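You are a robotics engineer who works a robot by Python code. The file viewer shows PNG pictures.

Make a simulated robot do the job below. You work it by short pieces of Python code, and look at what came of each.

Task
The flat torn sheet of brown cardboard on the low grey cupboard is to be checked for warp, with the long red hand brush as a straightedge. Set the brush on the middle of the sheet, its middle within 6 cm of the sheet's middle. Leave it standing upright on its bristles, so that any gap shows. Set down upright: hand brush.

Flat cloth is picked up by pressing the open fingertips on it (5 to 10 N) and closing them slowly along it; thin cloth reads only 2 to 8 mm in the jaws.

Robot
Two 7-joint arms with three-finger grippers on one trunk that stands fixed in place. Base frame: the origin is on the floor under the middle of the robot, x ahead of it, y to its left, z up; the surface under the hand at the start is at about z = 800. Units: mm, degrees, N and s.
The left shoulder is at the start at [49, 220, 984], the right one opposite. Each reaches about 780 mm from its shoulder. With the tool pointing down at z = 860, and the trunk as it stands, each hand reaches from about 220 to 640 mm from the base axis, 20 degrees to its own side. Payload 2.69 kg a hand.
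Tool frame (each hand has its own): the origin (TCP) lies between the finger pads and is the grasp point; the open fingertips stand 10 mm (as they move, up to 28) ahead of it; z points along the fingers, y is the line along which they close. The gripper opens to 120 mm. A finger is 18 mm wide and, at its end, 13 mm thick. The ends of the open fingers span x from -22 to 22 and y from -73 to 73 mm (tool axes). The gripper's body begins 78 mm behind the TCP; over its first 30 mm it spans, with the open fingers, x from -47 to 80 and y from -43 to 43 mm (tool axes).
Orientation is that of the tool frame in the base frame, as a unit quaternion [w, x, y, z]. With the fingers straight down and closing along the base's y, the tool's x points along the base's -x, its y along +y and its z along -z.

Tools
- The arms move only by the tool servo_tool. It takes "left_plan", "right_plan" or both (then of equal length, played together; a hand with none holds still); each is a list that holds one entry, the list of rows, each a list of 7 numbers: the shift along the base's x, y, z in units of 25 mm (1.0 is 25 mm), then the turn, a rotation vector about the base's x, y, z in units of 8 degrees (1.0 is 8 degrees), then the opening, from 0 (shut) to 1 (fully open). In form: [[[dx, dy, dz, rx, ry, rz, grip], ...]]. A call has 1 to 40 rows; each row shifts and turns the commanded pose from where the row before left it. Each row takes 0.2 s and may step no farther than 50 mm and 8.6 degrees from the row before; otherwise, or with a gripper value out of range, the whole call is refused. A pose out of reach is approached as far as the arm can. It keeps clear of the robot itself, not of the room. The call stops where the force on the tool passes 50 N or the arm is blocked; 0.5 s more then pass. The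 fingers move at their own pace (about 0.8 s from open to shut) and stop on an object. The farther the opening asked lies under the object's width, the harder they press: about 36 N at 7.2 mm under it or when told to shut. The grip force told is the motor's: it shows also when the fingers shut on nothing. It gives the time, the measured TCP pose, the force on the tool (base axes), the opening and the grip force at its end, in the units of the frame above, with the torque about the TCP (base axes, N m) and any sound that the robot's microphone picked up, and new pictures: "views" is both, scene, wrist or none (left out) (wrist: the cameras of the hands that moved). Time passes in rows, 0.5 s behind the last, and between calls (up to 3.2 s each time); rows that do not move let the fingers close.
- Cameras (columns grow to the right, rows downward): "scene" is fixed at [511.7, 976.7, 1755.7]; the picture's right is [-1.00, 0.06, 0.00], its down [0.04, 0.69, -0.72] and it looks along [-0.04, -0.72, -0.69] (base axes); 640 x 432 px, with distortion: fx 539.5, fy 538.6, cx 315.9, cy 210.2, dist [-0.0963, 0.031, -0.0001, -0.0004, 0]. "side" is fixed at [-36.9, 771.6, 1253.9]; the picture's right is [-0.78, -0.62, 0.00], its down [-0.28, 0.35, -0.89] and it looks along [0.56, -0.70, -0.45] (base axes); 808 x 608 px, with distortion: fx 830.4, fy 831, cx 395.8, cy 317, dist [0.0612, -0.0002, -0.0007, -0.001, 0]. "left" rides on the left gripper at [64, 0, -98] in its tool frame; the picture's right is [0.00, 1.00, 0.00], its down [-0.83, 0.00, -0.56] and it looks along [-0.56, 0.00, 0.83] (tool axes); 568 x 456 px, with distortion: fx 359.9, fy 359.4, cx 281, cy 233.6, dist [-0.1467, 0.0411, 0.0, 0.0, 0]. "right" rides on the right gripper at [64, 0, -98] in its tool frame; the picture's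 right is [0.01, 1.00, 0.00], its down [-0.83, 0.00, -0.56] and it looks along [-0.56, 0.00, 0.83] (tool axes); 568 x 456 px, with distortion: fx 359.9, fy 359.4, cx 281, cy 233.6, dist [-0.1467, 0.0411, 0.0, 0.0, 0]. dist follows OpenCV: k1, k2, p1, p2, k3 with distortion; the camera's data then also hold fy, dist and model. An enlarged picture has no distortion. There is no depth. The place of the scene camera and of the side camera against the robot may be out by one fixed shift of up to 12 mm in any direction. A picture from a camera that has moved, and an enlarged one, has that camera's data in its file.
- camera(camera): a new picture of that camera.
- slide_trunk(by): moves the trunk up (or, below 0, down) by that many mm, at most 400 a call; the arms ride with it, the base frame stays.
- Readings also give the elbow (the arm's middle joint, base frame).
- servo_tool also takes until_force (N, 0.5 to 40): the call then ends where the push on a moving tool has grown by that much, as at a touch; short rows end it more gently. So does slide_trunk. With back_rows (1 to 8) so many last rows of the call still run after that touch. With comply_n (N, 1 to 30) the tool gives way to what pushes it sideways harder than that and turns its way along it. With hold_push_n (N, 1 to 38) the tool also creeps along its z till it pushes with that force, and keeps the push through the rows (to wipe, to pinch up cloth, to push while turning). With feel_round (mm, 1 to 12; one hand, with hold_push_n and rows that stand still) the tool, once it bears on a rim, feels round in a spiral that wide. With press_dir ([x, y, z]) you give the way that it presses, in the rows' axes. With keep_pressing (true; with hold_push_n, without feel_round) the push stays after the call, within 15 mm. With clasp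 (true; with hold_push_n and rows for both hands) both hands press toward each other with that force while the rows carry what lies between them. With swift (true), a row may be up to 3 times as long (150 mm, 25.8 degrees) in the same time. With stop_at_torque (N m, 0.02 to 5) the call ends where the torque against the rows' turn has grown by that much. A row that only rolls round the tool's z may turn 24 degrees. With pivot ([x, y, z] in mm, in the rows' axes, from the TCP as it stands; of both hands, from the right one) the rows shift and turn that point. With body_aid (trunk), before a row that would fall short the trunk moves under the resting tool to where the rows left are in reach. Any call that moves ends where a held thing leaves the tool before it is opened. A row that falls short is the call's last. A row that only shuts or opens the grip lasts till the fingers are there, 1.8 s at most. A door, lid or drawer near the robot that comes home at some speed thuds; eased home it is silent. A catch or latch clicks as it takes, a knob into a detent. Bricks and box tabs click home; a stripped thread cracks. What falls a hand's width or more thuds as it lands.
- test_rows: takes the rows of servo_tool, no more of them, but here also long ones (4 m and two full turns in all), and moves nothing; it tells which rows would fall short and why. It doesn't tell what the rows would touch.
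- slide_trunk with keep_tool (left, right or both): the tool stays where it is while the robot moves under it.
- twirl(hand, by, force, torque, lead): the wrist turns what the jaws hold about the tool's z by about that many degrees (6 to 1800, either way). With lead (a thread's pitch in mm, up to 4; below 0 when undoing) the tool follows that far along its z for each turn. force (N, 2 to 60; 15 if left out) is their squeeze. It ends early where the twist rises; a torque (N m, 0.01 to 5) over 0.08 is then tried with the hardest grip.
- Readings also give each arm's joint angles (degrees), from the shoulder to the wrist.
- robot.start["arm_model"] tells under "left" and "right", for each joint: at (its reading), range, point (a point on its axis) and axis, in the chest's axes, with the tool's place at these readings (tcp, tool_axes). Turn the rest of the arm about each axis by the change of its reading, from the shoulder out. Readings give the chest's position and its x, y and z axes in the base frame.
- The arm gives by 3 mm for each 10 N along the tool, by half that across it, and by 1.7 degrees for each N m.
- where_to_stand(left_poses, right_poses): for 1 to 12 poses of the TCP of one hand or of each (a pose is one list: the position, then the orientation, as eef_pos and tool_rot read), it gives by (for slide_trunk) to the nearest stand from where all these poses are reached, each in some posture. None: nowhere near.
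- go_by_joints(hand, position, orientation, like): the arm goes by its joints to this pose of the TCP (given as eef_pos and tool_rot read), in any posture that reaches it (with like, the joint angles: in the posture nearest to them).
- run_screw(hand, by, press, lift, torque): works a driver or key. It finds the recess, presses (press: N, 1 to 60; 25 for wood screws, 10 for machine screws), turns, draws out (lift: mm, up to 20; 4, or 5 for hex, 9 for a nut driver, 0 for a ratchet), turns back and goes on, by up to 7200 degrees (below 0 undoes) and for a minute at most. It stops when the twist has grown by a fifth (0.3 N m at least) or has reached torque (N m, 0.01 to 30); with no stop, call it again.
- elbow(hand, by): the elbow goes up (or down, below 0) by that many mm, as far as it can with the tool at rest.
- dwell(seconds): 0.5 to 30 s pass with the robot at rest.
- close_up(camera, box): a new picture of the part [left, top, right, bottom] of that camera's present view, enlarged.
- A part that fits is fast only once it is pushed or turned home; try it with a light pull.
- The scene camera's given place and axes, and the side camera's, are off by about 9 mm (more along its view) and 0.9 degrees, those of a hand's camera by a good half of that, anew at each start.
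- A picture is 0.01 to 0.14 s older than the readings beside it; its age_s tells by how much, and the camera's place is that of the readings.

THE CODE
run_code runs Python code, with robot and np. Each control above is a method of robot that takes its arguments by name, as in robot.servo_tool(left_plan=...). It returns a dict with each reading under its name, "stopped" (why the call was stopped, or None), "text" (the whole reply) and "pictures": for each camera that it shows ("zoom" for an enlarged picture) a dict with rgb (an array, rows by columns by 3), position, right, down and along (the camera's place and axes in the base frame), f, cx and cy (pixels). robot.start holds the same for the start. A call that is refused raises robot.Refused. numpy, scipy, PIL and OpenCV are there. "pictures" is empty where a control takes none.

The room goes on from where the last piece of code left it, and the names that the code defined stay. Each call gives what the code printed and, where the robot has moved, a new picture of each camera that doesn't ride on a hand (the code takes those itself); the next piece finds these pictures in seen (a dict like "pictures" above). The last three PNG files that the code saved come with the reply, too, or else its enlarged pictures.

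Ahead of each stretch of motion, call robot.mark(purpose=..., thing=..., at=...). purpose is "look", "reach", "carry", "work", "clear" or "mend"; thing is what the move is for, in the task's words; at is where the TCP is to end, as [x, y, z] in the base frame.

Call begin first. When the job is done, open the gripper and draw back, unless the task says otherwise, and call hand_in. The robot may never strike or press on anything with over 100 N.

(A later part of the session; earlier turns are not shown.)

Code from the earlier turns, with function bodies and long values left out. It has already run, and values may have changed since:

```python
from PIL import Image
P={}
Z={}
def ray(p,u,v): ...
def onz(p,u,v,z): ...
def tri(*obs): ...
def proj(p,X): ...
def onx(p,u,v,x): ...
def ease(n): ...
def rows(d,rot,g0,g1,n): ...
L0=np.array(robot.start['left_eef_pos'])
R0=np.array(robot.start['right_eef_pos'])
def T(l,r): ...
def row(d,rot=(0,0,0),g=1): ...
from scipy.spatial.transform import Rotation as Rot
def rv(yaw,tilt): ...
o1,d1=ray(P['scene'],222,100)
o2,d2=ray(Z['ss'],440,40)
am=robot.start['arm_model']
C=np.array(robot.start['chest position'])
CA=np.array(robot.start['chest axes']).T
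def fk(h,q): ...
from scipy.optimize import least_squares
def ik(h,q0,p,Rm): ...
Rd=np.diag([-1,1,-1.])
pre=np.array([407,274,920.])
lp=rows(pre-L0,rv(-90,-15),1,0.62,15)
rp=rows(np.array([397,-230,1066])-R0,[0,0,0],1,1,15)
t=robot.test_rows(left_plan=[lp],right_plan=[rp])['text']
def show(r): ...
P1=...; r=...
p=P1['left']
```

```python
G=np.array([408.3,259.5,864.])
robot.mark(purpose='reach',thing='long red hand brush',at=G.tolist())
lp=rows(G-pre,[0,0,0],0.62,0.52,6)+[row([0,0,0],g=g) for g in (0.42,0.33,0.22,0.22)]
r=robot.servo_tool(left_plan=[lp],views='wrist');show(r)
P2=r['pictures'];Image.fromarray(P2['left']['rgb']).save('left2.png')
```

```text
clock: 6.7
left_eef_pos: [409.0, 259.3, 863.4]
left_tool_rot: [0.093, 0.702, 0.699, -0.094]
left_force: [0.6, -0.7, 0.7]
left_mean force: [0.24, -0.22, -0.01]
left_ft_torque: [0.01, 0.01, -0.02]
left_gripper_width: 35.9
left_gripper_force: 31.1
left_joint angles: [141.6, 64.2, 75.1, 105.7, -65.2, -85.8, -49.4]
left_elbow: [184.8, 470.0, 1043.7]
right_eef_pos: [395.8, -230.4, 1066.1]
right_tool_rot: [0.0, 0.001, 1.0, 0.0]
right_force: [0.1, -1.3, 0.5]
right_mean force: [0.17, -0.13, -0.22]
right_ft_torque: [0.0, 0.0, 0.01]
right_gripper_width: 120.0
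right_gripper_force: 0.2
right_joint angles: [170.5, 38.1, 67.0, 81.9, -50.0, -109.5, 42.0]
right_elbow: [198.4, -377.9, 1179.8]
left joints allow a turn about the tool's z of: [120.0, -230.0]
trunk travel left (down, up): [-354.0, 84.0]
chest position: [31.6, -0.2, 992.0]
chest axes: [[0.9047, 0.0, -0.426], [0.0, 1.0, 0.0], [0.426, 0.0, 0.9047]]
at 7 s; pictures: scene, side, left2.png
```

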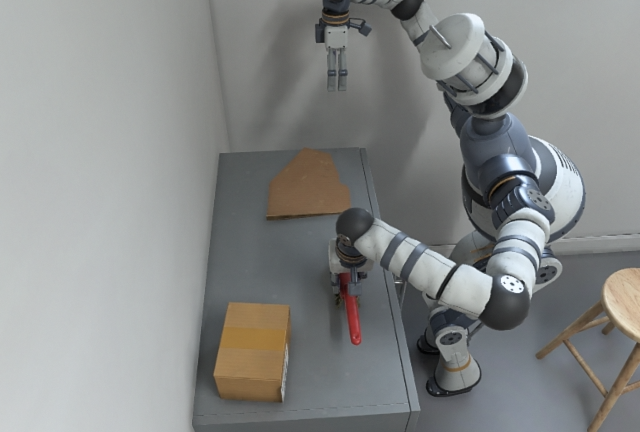

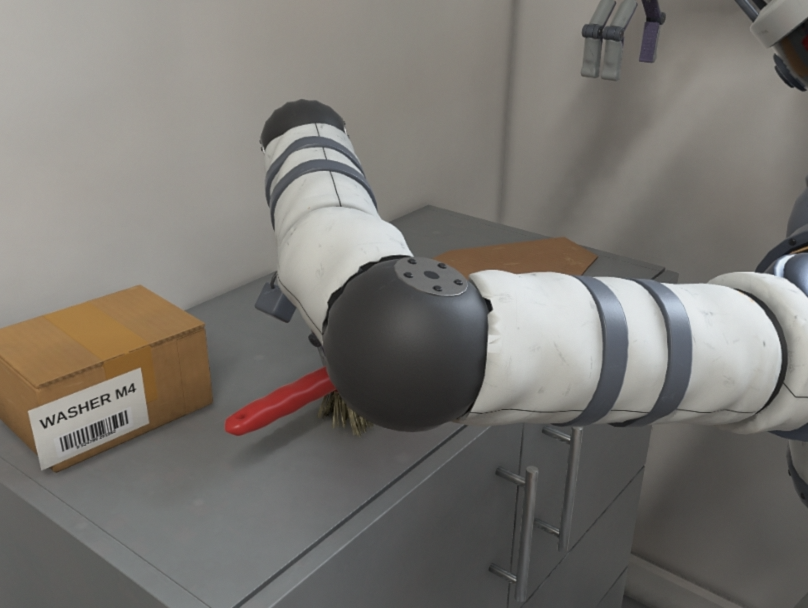

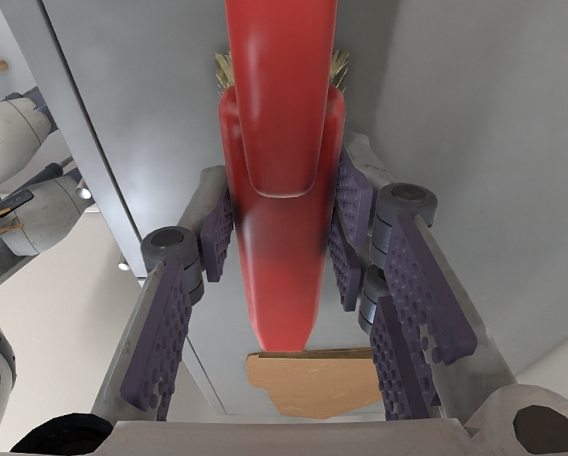

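```python
H=np.array([471,-116,880.])
n=20;t=np.linspace(0,1,n+1)
def ss(a,b): 
    s=np.clip((t-a)/(b-a),0,1);return s*s*(3-2*s)
path=np.zeros((n+1,3));h=ss(0.1,0.92)
path[:,0]=G[0]+(H[0]-G[0])*h;path[:,1]=G[1]+(H[1]-G[1])*h
path[:,2]=G[2]+55*ss(0,0.3)-(G[2]+55-H[2])*ss(0.68,1)
lp=[row(d,g=0.22) for d in np.diff(path,axis=0)]
tx=robot.test_rows(left_plan=[lp+[row([0,0,-18],g=.22)]])['text'];print(tx)
if 'every row' in tx:
    robot.mark(purpose='carry',thing='long red hand brush',at=[471,-116,867])
    r=robot.servo_tool(left_plan=[lp],views='wrist');show(r)
    P3=r['pictures'];Image.fromarray(P3['left']['rgb']).save('left3.png')
    P3['right']=robot.camera(camera='right')['pictures']['right'];Image.fromarray(P3['right']['rgb']).save('right3.png')
```

```text
every row is in reach
clock: 11.1
left_eef_pos: [471.5, -117.2, 878.7]
left_tool_rot: [0.092, 0.702, 0.699, -0.094]
left_force: [-0.2, 0.0, -3.4]
left_ft_torque: [0.07, -0.01, -0.02]
left_gripper_width: 35.9
left_gripper_force: 30.7
left_joint angles: [135.5, -5.5, 79.2, 57.7, -58.7, -77.3, -29.6]
left_elbow: [319.5, 165.8, 1079.7]
right_eef_pos: [396.0, -230.4, 1066.1]
right_tool_rot: [0.0, 0.001, 1.0, 0.0]
right_force: [0.3, 0.1, 0.4]
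right_ft_torque: [-0.03, 0.04, -0.02]
right_gripper_width: 120.0
right_gripper_force: 0.1
right_joint angles: [170.4, 38.1, 67.1, 81.9, -50.0, -109.5, 42.1]
right_elbow: [198.4, -377.9, 1179.8]
left joints allow a turn about the tool's z of: [140.0, -230.0]
trunk travel left (down, up): [-354.0, 84.0]
chest position: [31.7, -0.2, 992.2]
chest axes: [[0.9049, 0.0, -0.4257], [0.0, 1.0, 0.0], [0.4257, 0.0, 0.9049]]
at 11 s; pictures: scene, side, left3.png, right3.png
```

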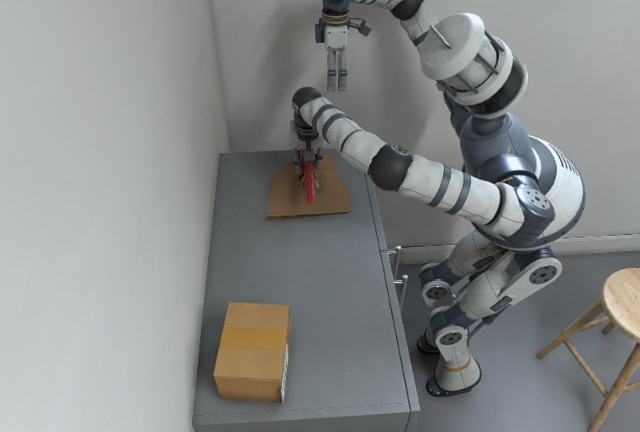

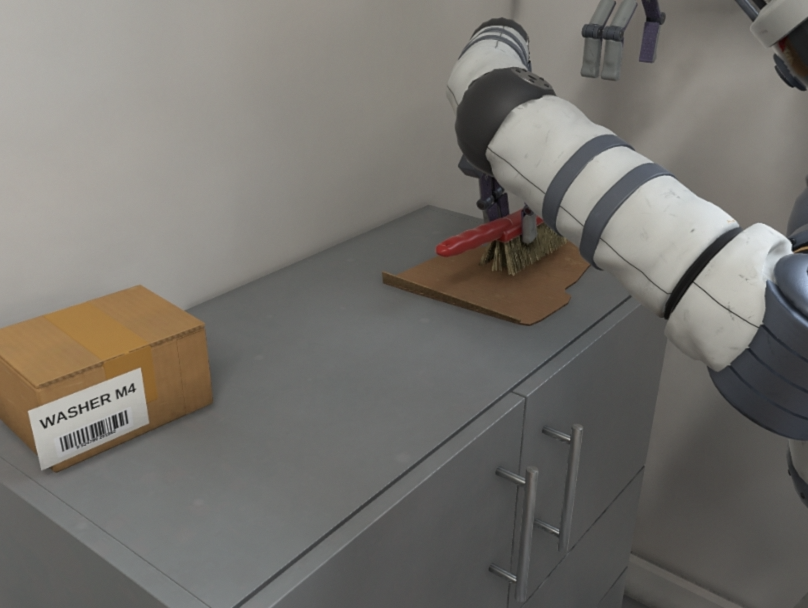

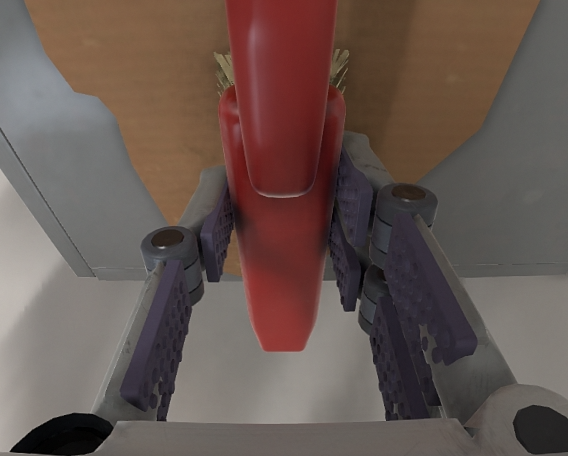

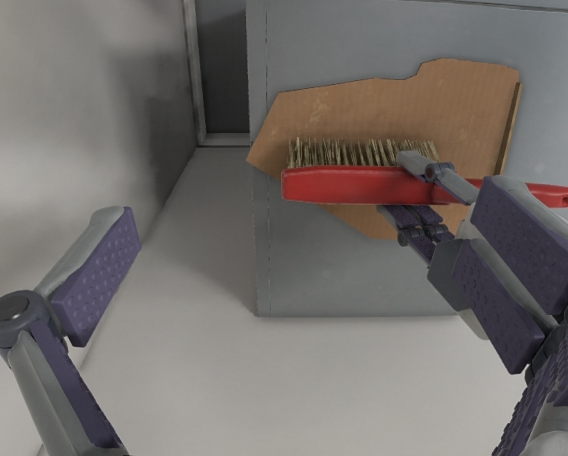

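```python
robot.mark(purpose='carry',thing='long red hand brush',at=[471,-116,867])
lp=[row([0,0,-d],g=.22) for d in (3,3,2,1.5,1.2,1,1,1,1,1,1,1)]
r=robot.servo_tool(left_plan=[lp],until_force=3,views='wrist');show(r)
Image.fromarray(r['pictures']['left']['rgb']).save('left4.png')
z=robot.close_up(camera='side',box=[400,180,620,345])['pictures']['zoom'];Image.fromarray(z['rgb']).save('s4.png')
```

```text
clock: 13.5
left_eef_pos: [472.6, -115.1, 867.9]
left_tool_rot: [0.092, 0.702, 0.699, -0.094]
left_force: [0.1, -0.3, -2.5]
left_ft_torque: [0.02, 0.02, 0.01]
left_gripper_width: 35.9
left_gripper_force: 30.6
left_joint angles: [134.7, -5.0, 78.2, 59.2, -59.1, -75.6, -29.3]
left_elbow: [321.7, 165.9, 1073.0]
right_eef_pos: [395.9, -230.4, 1066.0]
right_tool_rot: [0.0, 0.001, 1.0, 0.0]
right_force: [0.1, -0.4, 0.4]
right_ft_torque: [0.0, 0.0, -0.01]
right_gripper_width: 120.0
right_gripper_force: 0.0
right_joint angles: [170.4, 38.1, 67.1, 81.9, -50.0, -109.5, 42.1]
right_elbow: [198.4, -377.9, 1179.8]
left joints allow a turn about the tool's z of: [140.0, -230.0]
trunk travel left (down, up): [-354.0, 84.0]
chest position: [31.6, -0.2, 992.2]
chest axes: [[0.9049, 0.0, -0.4257], [0.0, 1.0, 0.0], [0.4257, 0.0, 0.9049]]
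stopped in row 10 (left hand): the force on the tool changed by as much as was asked; the commanded pose now lies on the row's line, as far along as the tool got
at 14 s; pictures: scene, side, left4.png, s4.png
```

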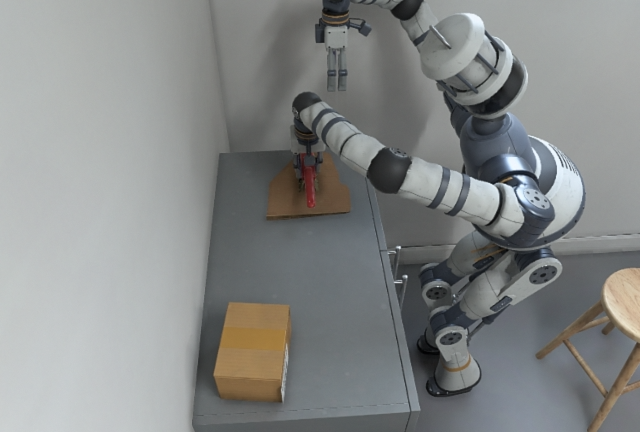

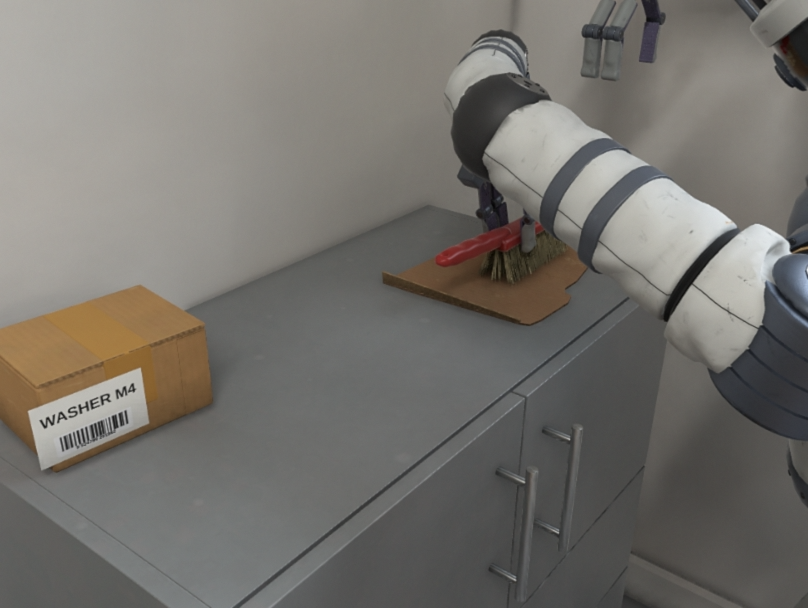

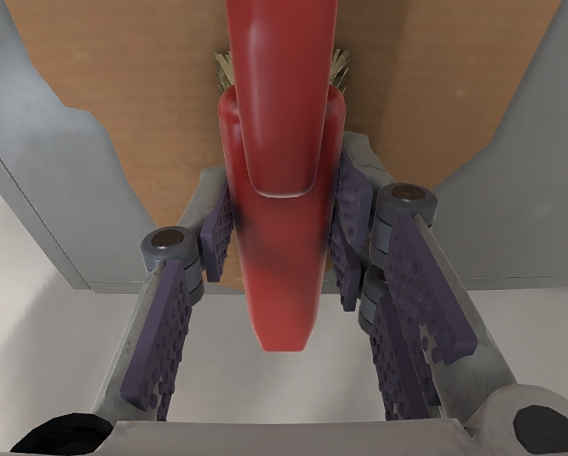

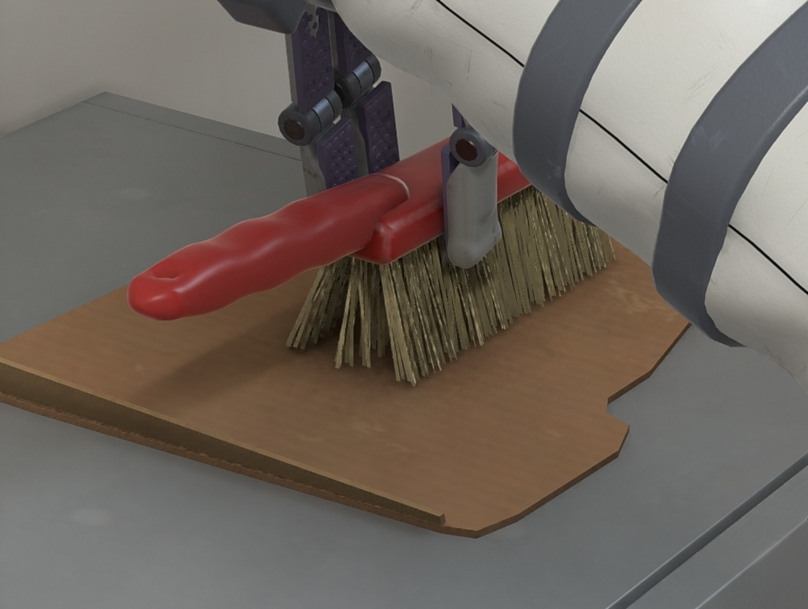

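```python
cur=np.array(r['left_eef_pos']);E=np.array([445,20,990.])
n=11;t=np.linspace(0,1,n+1)
up=ss(0,0.85);h=ss(0.25,1)
path=np.zeros((n+1,3))
path[:,2]=(E[2]-cur[2])*up;path[:,1]=30*up+(E[1]-cur[1]-30)*h;path[:,0]=(E[0]-cur[0])*h
gs=np.minimum(1,0.6+0.06*np.arange(1,n+1))
lp=[row([0,0,-0.5],g=.22),row([0,0,0],g=.32),row([0,0,0],g=.40),row([0,0,0],g=.50),row([0,0,0],g=.57),row([0,0,0],g=.62)]+[row(d,g=float(g)) for d,g in zip(np.diff(path,axis=0),gs)]
tx=robot.test_rows(left_plan=[lp])['text'];print(tx)
if 'every row' in tx:
    robot.mark(purpose='clear',thing='long red hand brush',at=E.tolist())
    r=robot.servo_tool(left_plan=[lp],views='wrist');show(r)
    P5=r['pictures'];Image.fromarray(P5['left']['rgb']).save('left5.png')
    P5['right']=robot.camera(camera='right')['pictures']['right'];Image.fromarray(P5['right']['rgb']).save('right5.png')
```

```text
every row is in reach
clock: 17.8
left_eef_pos: [442.7, 20.2, 989.1]
left_tool_rot: [0.092, 0.701, 0.701, -0.091]
left_force: [0.1, 0.5, 0.0]
left_ft_torque: [0.0, -0.02, -0.01]
left_gripper_width: 120.1
left_gripper_force: 0.0
left_joint angles: [149.1, 19.0, 82.5, 77.3, -52.0, -87.7, -30.4]
left_elbow: [289.1, 290.2, 1138.5]
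right_eef_pos: [395.8, -230.3, 1066.1]
right_tool_rot: [0.0, 0.001, 1.0, 0.0]
right_force: [-0.7, -0.1, 0.0]
right_ft_torque: [0.0, 0.04, -0.02]
right_gripper_width: 120.0
right_gripper_force: 0.0
right_joint angles: [170.5, 38.0, 67.2, 81.8, -50.0, -109.6, 42.1]
right_elbow: [198.2, -376.7, 1176.7]
left joints allow a turn about the tool's z of: [150.0, -220.0]
trunk travel left (down, up): [-354.0, 84.0]
chest position: [31.7, 0.8, 991.3]
chest axes: [[0.9042, 0.0, -0.4271], [0.0, 1.0, -0.0001], [0.4271, 0.0001, 0.9042]]
at 18 s; pictures: scene, side, left5.png, right5.png
```

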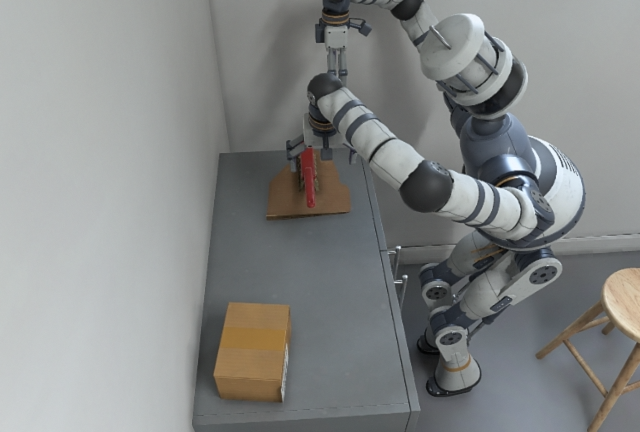

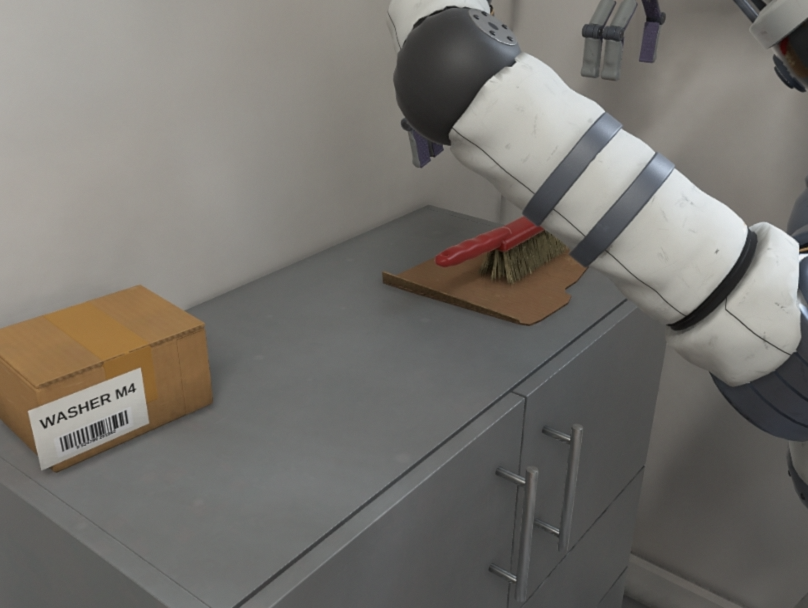

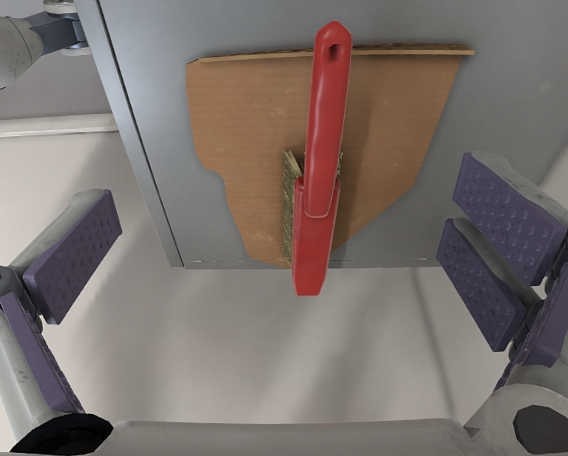

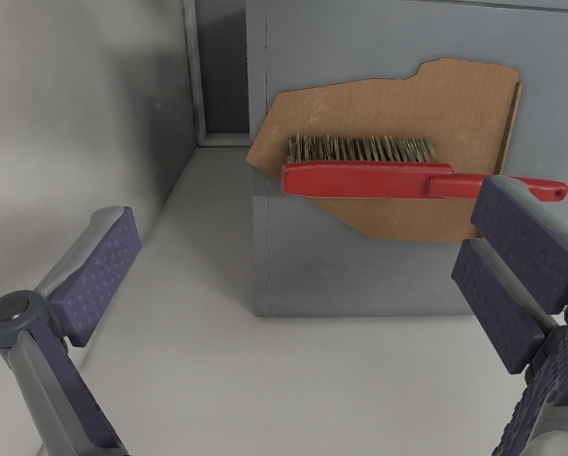

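```python
a,ea=tri((P5['left'],308,295),(P5['right'],283,181));b,eb=tri((P5['left'],334,22),(P5['right'],567,189))
m=(a+b)/2;print(a,ea,b,eb,m)
print('to area centre',np.linalg.norm(m[:2]-[476,-102]),'to outline box centre',np.linalg.norm(m[:2]-[477,-124]))
print('sheet tip',onz(P5['right'],246,160,807))
```

```text
[ 473.7 -226.9  865.6] [1.9, 1.9] [471.8  48.4 877.8] [1.0, 1.0] [472.8 -89.2 871.7]
to area centre 13.157697366940766 to outline box centre 35.00892743287061
sheet tip [ 479.  -266.3  807. ]
at 18 s; pictures: none, as the robot has not moved
```

Request:
hand_in()

```text
Handed in.
```

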